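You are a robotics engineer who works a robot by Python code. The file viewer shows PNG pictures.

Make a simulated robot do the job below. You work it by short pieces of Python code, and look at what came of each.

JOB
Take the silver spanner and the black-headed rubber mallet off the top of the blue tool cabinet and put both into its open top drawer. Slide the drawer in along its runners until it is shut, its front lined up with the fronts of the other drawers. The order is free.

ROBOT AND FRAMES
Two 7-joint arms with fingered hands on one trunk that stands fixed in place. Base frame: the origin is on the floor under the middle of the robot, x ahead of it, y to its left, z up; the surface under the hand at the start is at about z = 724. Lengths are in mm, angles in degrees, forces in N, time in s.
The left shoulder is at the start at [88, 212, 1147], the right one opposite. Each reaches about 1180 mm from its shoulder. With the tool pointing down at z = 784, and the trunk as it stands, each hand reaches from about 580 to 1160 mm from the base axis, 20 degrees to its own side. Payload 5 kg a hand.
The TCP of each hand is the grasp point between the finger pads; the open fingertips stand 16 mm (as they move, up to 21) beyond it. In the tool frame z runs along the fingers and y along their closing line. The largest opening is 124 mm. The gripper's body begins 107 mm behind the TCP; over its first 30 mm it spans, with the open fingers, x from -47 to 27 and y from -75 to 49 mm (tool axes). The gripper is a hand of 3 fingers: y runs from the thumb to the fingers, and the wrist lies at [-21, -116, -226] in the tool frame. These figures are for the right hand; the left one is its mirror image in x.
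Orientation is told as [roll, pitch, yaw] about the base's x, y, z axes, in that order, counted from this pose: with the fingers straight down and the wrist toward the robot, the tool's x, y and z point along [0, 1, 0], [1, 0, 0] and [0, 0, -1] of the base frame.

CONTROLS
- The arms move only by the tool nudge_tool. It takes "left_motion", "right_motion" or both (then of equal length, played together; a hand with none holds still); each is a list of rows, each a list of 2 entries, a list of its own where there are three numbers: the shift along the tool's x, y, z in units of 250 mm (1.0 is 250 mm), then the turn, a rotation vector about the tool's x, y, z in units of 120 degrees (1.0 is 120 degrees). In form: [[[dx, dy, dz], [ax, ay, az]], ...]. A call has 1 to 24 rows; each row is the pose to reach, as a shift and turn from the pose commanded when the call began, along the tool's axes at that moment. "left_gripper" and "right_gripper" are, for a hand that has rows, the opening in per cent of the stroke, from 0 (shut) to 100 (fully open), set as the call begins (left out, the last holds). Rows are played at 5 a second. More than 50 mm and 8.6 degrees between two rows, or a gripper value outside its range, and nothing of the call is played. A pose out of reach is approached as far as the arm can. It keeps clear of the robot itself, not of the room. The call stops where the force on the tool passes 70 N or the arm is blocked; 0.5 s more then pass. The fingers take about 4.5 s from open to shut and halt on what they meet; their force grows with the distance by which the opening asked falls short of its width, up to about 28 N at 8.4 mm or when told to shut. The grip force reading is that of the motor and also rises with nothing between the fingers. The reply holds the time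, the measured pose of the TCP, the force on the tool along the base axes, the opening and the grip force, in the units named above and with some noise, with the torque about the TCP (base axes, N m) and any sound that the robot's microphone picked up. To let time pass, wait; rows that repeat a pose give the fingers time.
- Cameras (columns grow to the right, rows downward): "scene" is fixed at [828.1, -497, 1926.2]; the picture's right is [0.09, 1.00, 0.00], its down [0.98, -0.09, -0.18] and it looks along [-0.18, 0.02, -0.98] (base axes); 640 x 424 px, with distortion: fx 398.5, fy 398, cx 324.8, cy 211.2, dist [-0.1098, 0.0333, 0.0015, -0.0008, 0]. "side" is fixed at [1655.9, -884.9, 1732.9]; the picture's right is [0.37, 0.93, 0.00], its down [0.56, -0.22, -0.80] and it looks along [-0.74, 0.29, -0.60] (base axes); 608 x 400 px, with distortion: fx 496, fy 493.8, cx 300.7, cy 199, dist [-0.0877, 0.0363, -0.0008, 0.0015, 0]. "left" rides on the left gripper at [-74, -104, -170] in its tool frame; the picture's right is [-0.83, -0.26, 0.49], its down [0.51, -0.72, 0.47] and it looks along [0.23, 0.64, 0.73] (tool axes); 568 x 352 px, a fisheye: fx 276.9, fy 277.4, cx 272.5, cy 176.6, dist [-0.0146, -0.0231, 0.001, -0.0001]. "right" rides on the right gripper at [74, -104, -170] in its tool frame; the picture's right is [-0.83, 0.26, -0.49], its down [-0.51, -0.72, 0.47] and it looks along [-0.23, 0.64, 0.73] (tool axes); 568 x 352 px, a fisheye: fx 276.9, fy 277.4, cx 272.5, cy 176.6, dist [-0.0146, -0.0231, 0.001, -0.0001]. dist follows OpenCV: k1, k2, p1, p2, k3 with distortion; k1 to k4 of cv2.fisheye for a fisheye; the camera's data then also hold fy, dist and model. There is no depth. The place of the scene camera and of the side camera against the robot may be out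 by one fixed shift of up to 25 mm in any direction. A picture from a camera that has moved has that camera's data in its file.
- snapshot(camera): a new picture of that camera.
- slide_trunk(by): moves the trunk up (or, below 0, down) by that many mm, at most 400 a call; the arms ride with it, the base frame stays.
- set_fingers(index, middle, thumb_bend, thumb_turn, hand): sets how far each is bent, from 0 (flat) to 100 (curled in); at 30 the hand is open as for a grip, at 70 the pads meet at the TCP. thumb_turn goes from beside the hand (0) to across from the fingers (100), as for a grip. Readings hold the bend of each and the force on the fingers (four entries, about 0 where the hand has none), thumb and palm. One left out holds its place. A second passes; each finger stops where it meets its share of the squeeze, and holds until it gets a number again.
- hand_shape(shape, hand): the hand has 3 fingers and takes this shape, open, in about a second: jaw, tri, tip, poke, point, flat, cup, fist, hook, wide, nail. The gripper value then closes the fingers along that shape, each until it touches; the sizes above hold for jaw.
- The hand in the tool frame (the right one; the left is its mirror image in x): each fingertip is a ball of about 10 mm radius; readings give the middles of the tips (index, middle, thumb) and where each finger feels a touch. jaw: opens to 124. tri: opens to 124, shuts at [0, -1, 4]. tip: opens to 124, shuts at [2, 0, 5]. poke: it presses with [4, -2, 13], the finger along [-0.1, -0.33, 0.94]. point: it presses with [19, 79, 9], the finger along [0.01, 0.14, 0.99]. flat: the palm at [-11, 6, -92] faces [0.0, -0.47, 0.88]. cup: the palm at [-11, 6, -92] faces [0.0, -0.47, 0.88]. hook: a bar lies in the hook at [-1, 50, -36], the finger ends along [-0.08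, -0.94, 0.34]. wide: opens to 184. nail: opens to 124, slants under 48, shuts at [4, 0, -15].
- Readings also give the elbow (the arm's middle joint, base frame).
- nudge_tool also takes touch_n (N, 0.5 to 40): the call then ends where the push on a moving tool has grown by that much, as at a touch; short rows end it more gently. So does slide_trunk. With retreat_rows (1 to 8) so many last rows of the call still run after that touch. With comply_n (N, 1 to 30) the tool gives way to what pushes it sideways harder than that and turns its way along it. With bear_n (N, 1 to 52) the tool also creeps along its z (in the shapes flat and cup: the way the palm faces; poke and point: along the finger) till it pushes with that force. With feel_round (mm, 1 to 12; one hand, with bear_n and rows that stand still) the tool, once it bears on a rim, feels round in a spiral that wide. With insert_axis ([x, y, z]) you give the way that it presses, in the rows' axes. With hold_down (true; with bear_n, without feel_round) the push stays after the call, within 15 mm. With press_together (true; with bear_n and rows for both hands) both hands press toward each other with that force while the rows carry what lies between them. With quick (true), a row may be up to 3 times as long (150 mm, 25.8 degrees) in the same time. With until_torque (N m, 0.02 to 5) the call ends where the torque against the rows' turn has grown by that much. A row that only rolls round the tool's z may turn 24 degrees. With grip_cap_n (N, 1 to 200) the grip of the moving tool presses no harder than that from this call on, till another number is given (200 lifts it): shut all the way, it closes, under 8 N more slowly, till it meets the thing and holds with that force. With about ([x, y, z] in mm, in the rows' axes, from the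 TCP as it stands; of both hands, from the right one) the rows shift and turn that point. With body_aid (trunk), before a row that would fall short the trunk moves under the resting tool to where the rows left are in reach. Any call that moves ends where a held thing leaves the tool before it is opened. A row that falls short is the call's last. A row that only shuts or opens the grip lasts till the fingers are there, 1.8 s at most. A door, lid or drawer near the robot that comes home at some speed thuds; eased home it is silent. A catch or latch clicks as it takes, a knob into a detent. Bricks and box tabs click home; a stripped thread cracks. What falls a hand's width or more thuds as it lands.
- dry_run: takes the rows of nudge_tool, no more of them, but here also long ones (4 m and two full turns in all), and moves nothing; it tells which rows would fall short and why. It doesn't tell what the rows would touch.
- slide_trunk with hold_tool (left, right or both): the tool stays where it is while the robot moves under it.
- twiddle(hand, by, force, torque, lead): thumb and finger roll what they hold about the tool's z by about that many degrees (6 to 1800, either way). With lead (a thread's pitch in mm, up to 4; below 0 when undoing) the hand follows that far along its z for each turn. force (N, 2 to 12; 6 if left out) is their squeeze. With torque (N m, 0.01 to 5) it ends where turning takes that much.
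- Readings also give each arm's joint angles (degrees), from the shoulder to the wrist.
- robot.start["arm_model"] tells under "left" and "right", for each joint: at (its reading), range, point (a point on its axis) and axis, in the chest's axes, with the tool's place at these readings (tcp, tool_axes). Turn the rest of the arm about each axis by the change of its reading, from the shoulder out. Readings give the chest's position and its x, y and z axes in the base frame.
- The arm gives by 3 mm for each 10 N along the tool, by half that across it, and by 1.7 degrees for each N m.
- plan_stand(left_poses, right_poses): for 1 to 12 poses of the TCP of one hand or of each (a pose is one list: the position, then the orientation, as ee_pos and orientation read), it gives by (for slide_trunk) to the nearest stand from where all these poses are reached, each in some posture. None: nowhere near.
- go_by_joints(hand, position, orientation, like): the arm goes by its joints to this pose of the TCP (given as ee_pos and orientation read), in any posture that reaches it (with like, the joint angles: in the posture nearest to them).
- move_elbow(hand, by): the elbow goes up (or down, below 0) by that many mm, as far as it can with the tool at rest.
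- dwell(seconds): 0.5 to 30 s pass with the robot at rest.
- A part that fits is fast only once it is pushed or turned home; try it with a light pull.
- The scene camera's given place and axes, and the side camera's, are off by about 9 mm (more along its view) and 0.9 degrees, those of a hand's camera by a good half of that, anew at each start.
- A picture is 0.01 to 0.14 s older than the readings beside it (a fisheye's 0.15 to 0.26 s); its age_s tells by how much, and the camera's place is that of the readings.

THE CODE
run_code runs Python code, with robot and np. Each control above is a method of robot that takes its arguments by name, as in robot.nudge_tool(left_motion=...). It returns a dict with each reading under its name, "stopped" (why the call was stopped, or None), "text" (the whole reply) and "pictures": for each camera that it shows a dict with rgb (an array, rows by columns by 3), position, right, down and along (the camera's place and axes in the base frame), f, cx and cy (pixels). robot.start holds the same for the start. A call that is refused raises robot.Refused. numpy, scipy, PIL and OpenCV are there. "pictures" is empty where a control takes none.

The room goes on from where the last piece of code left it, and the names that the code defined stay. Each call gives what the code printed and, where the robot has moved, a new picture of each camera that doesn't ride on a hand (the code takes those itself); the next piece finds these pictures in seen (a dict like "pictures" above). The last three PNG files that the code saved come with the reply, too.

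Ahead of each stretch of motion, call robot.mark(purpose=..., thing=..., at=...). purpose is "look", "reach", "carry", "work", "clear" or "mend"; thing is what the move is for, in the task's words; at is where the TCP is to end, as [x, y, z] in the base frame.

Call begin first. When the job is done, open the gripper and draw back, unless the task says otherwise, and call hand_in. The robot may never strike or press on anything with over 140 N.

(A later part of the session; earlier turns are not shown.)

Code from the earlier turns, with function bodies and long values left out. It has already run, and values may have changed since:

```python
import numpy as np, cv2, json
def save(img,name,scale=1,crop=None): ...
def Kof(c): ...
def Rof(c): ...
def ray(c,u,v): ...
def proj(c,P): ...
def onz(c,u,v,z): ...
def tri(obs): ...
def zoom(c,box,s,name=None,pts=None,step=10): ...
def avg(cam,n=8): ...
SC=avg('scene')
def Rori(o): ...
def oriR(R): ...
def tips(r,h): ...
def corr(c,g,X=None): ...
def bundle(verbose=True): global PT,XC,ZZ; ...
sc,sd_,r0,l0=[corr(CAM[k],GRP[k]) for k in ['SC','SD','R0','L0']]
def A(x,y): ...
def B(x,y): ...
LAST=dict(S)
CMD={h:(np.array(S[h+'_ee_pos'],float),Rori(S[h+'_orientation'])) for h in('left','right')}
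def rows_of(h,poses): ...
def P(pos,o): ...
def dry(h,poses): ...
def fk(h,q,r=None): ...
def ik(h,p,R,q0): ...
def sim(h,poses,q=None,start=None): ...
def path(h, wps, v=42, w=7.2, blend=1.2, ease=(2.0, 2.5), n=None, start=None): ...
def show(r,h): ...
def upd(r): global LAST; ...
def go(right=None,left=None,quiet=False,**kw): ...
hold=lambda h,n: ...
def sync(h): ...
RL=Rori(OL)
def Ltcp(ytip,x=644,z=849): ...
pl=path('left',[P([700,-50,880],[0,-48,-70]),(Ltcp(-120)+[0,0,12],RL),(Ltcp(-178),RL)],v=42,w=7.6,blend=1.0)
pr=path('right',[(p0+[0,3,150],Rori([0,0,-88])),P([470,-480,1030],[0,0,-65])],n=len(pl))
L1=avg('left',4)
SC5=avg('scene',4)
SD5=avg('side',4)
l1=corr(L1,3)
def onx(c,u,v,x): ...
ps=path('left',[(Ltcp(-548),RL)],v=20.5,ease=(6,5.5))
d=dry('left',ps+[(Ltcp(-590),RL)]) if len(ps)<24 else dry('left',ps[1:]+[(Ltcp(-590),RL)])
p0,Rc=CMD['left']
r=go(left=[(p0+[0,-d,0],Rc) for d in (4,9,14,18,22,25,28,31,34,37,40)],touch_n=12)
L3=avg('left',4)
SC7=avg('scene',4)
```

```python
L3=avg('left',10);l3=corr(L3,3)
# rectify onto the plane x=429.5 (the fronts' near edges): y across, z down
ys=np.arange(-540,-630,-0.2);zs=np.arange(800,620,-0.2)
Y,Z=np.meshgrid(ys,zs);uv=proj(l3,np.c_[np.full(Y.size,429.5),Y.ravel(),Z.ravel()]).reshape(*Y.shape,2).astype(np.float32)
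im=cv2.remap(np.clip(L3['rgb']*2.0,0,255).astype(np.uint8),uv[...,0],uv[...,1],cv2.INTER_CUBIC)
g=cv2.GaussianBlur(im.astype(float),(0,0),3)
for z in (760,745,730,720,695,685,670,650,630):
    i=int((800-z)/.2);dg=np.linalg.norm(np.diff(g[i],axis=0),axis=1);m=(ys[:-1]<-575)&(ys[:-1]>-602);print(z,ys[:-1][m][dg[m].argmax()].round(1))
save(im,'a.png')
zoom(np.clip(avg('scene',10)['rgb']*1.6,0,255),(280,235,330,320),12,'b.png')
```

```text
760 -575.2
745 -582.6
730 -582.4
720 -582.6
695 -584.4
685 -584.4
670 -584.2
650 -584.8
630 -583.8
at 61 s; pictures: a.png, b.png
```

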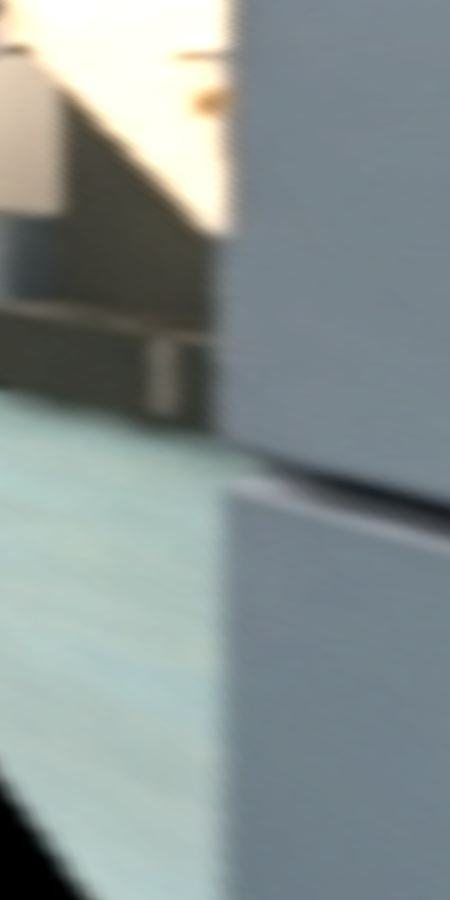

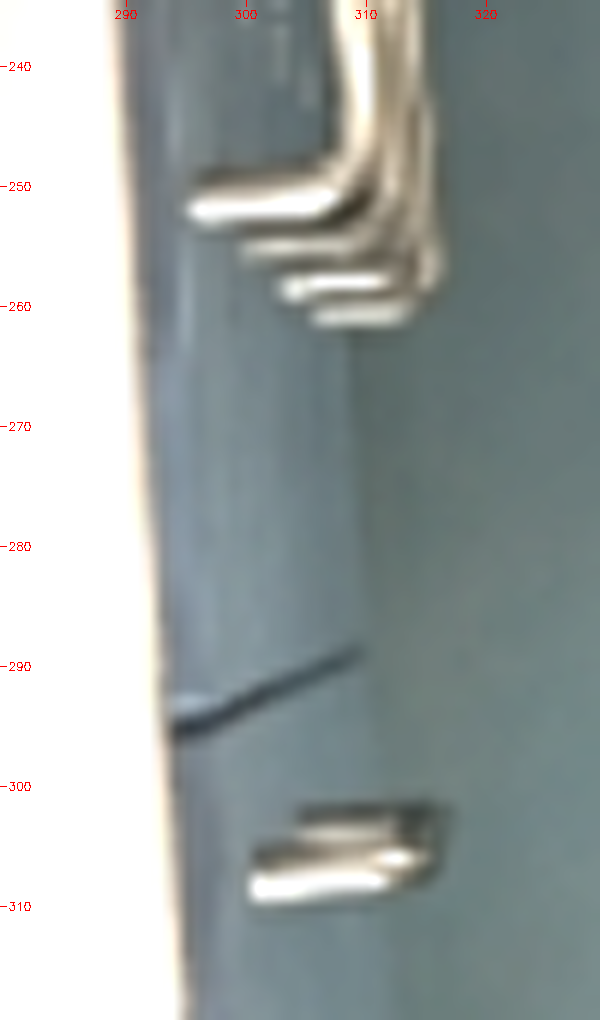

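```python
p0,Rc=CMD['left'];end=p0+[0,190,40]
robot.mark(purpose='clear',thing='top drawer',at=[float(x) for x in end.round()])
pl=path('left',[(p0+[0,60,4],Rc),(end,Rc)],v=32,blend=0.8)
r=go(left=pl,right=hold('right',len(pl)),right_gripper=100,left_gripper=100)
L4=avg('left',8);save(L4['rgb'],'a.png',2.5);SC8=avg('scene',8);SD8=avg('side',8)
save(np.hstack([zoom(SC,(190,105,340,424),3),zoom(SC7,(190,105,340,424),3),zoom(SC8,(190,105,340,424),3)]),'b.png')
l4=corr(L4,3);uv=proj(l4,np.c_[np.full(Y.size,429.5),Y.ravel(),Z.ravel()]).reshape(*Y.shape,2).astype(np.float32)
save(cv2.remap(np.clip(L4['rgb']*2.0,0,255).astype(np.uint8),uv[...,0],uv[...,1],cv2.INTER_CUBIC),'c.png')
```

```text
t 63.0 stopped: None
   right ee_pos [469.5, -479.0, 1029.0]
   right orientation [0.5, -0.1, -65.3]
   right force [0.5, 0.6, -1.0]
   right ft_torque [-0.03, -0.01, -0.01]
   right grip_width 117.4
   right finger_force 0.1
   right finger forces [0.1, 0.0, 0.1, 0.0, 0.0, 0.0]
   right fingertips [[8.7, 69.1, 5.4], [-16.1, 70.6, 4.8], [0.1, -71.9, 2.3]]
   right joint angles [52.0, 115.1, -12.6, 141.8, 75.9, -89.1, 112.3]
   right elbow [58.8, -647.9, 1344.4]
  + left joints allow a turn about the tool's z of [140.0, -70.0]
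  + right joints allow a turn about the tool's z of [90.0, -200.0]
   chest [72.4, 0.0, 1159.0]
t 63.0 stopped: None
   left ee_pos [643.3, -344.5, 828.5]
   left orientation [-0.1, -62.9, -90.0]
   left force [-0.1, 0.6, -1.3]
   left ft_torque [0.03, 0.03, -0.03]
   left grip_width 123.8
   left finger_force 0.1
   left finger forces [0.0, 0.0, 0.1, 0.1, 0.1, 0.1]
   left fingertips [[-8.9, 70.9, 4.3], [16.0, 71.8, 4.3], [0.1, -71.5, 2.2]]
   left joint angles [76.4, 12.2, -65.0, 85.3, 144.3, -29.9, -96.5]
   left elbow [425.8, 281.3, 813.1]
  + left joints allow a turn about the tool's z of [140.0, -70.0]
  + right joints allow a turn about the tool's z of [90.0, -200.0]
   chest [72.4, 0.0, 1159.0]
at 69 s; pictures: scene, side, a.png, b.png, c.png
```

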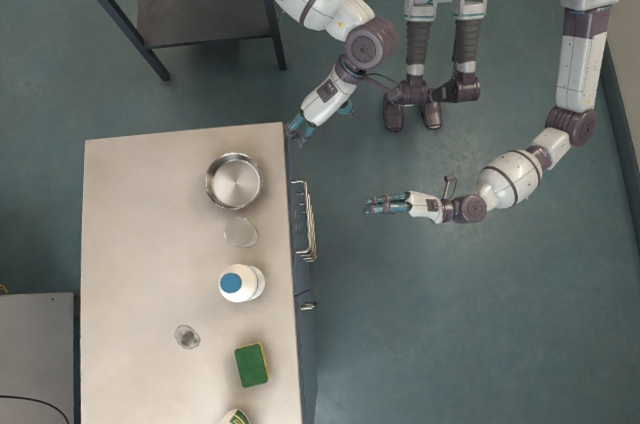

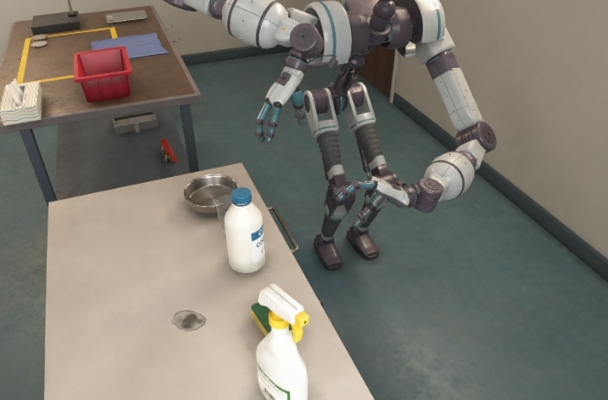

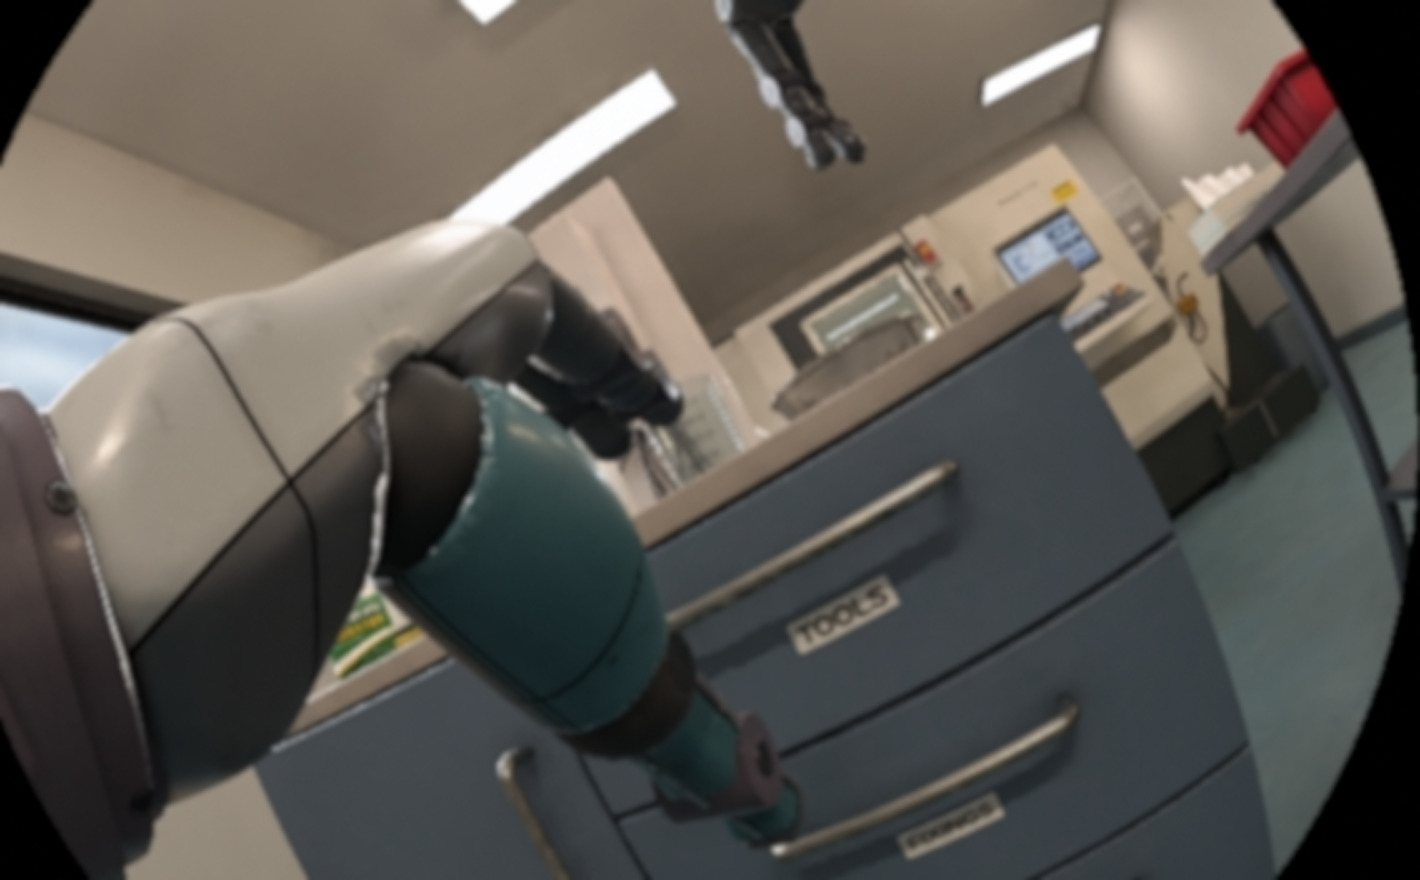

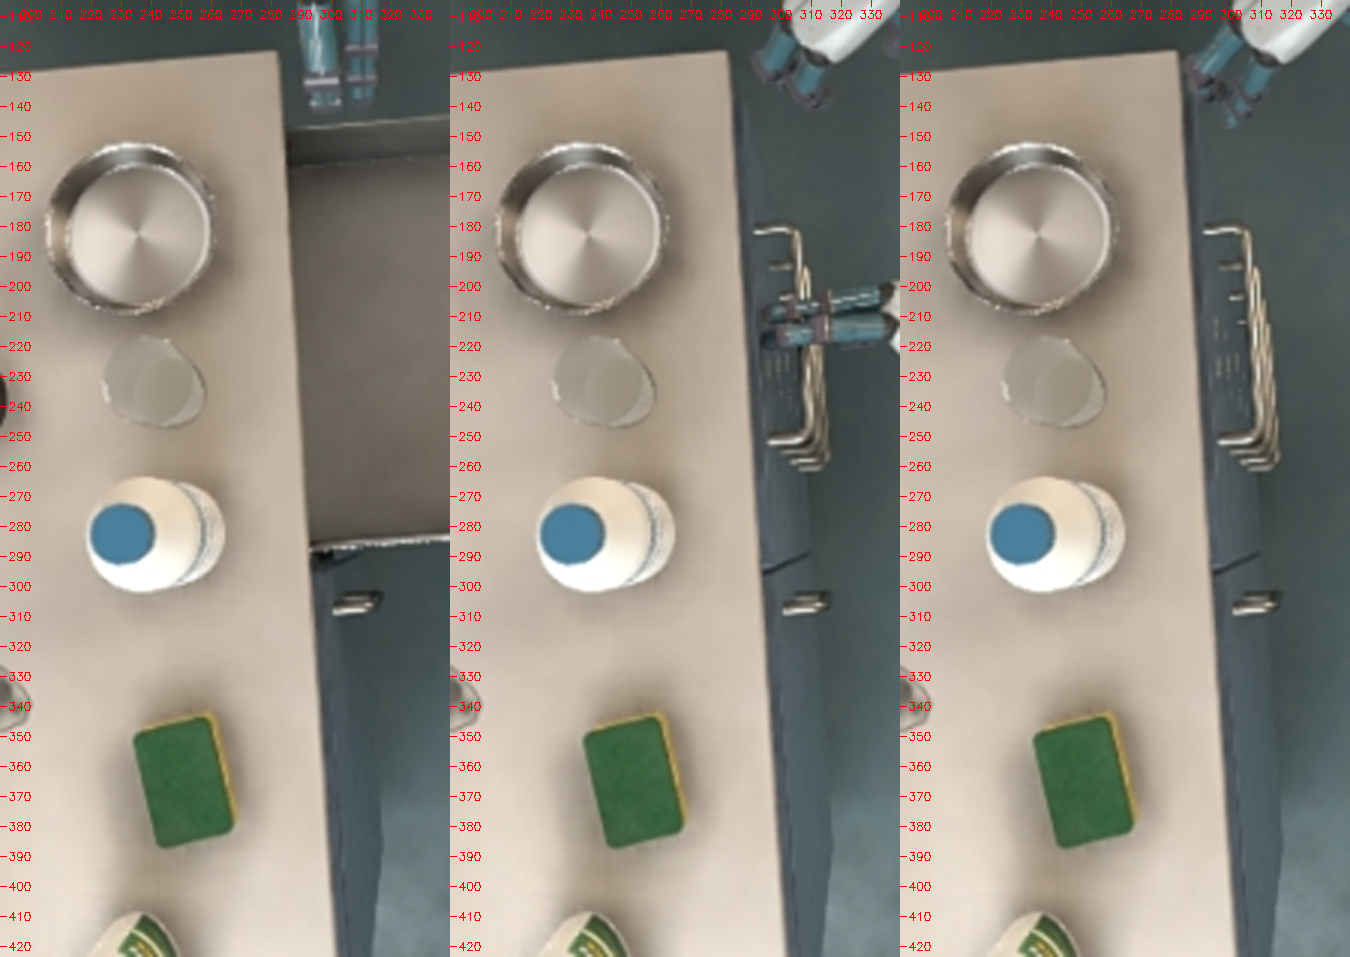

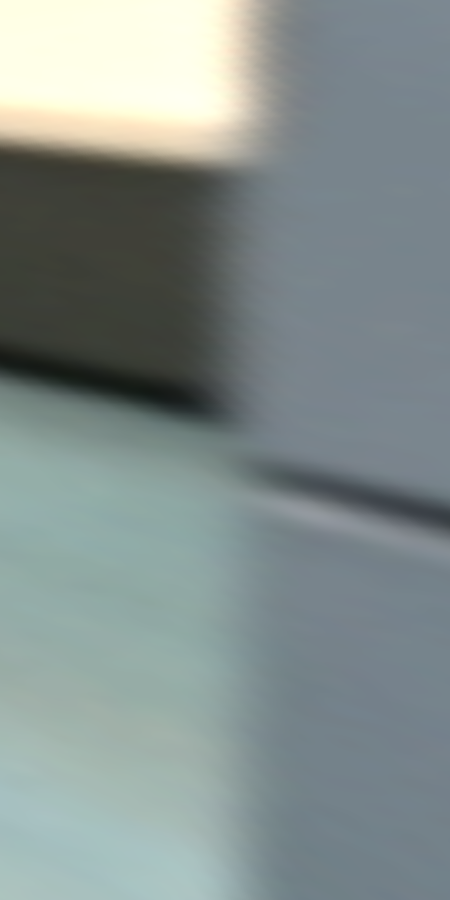

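Request:
hand_in()

```text
Handed in.
```

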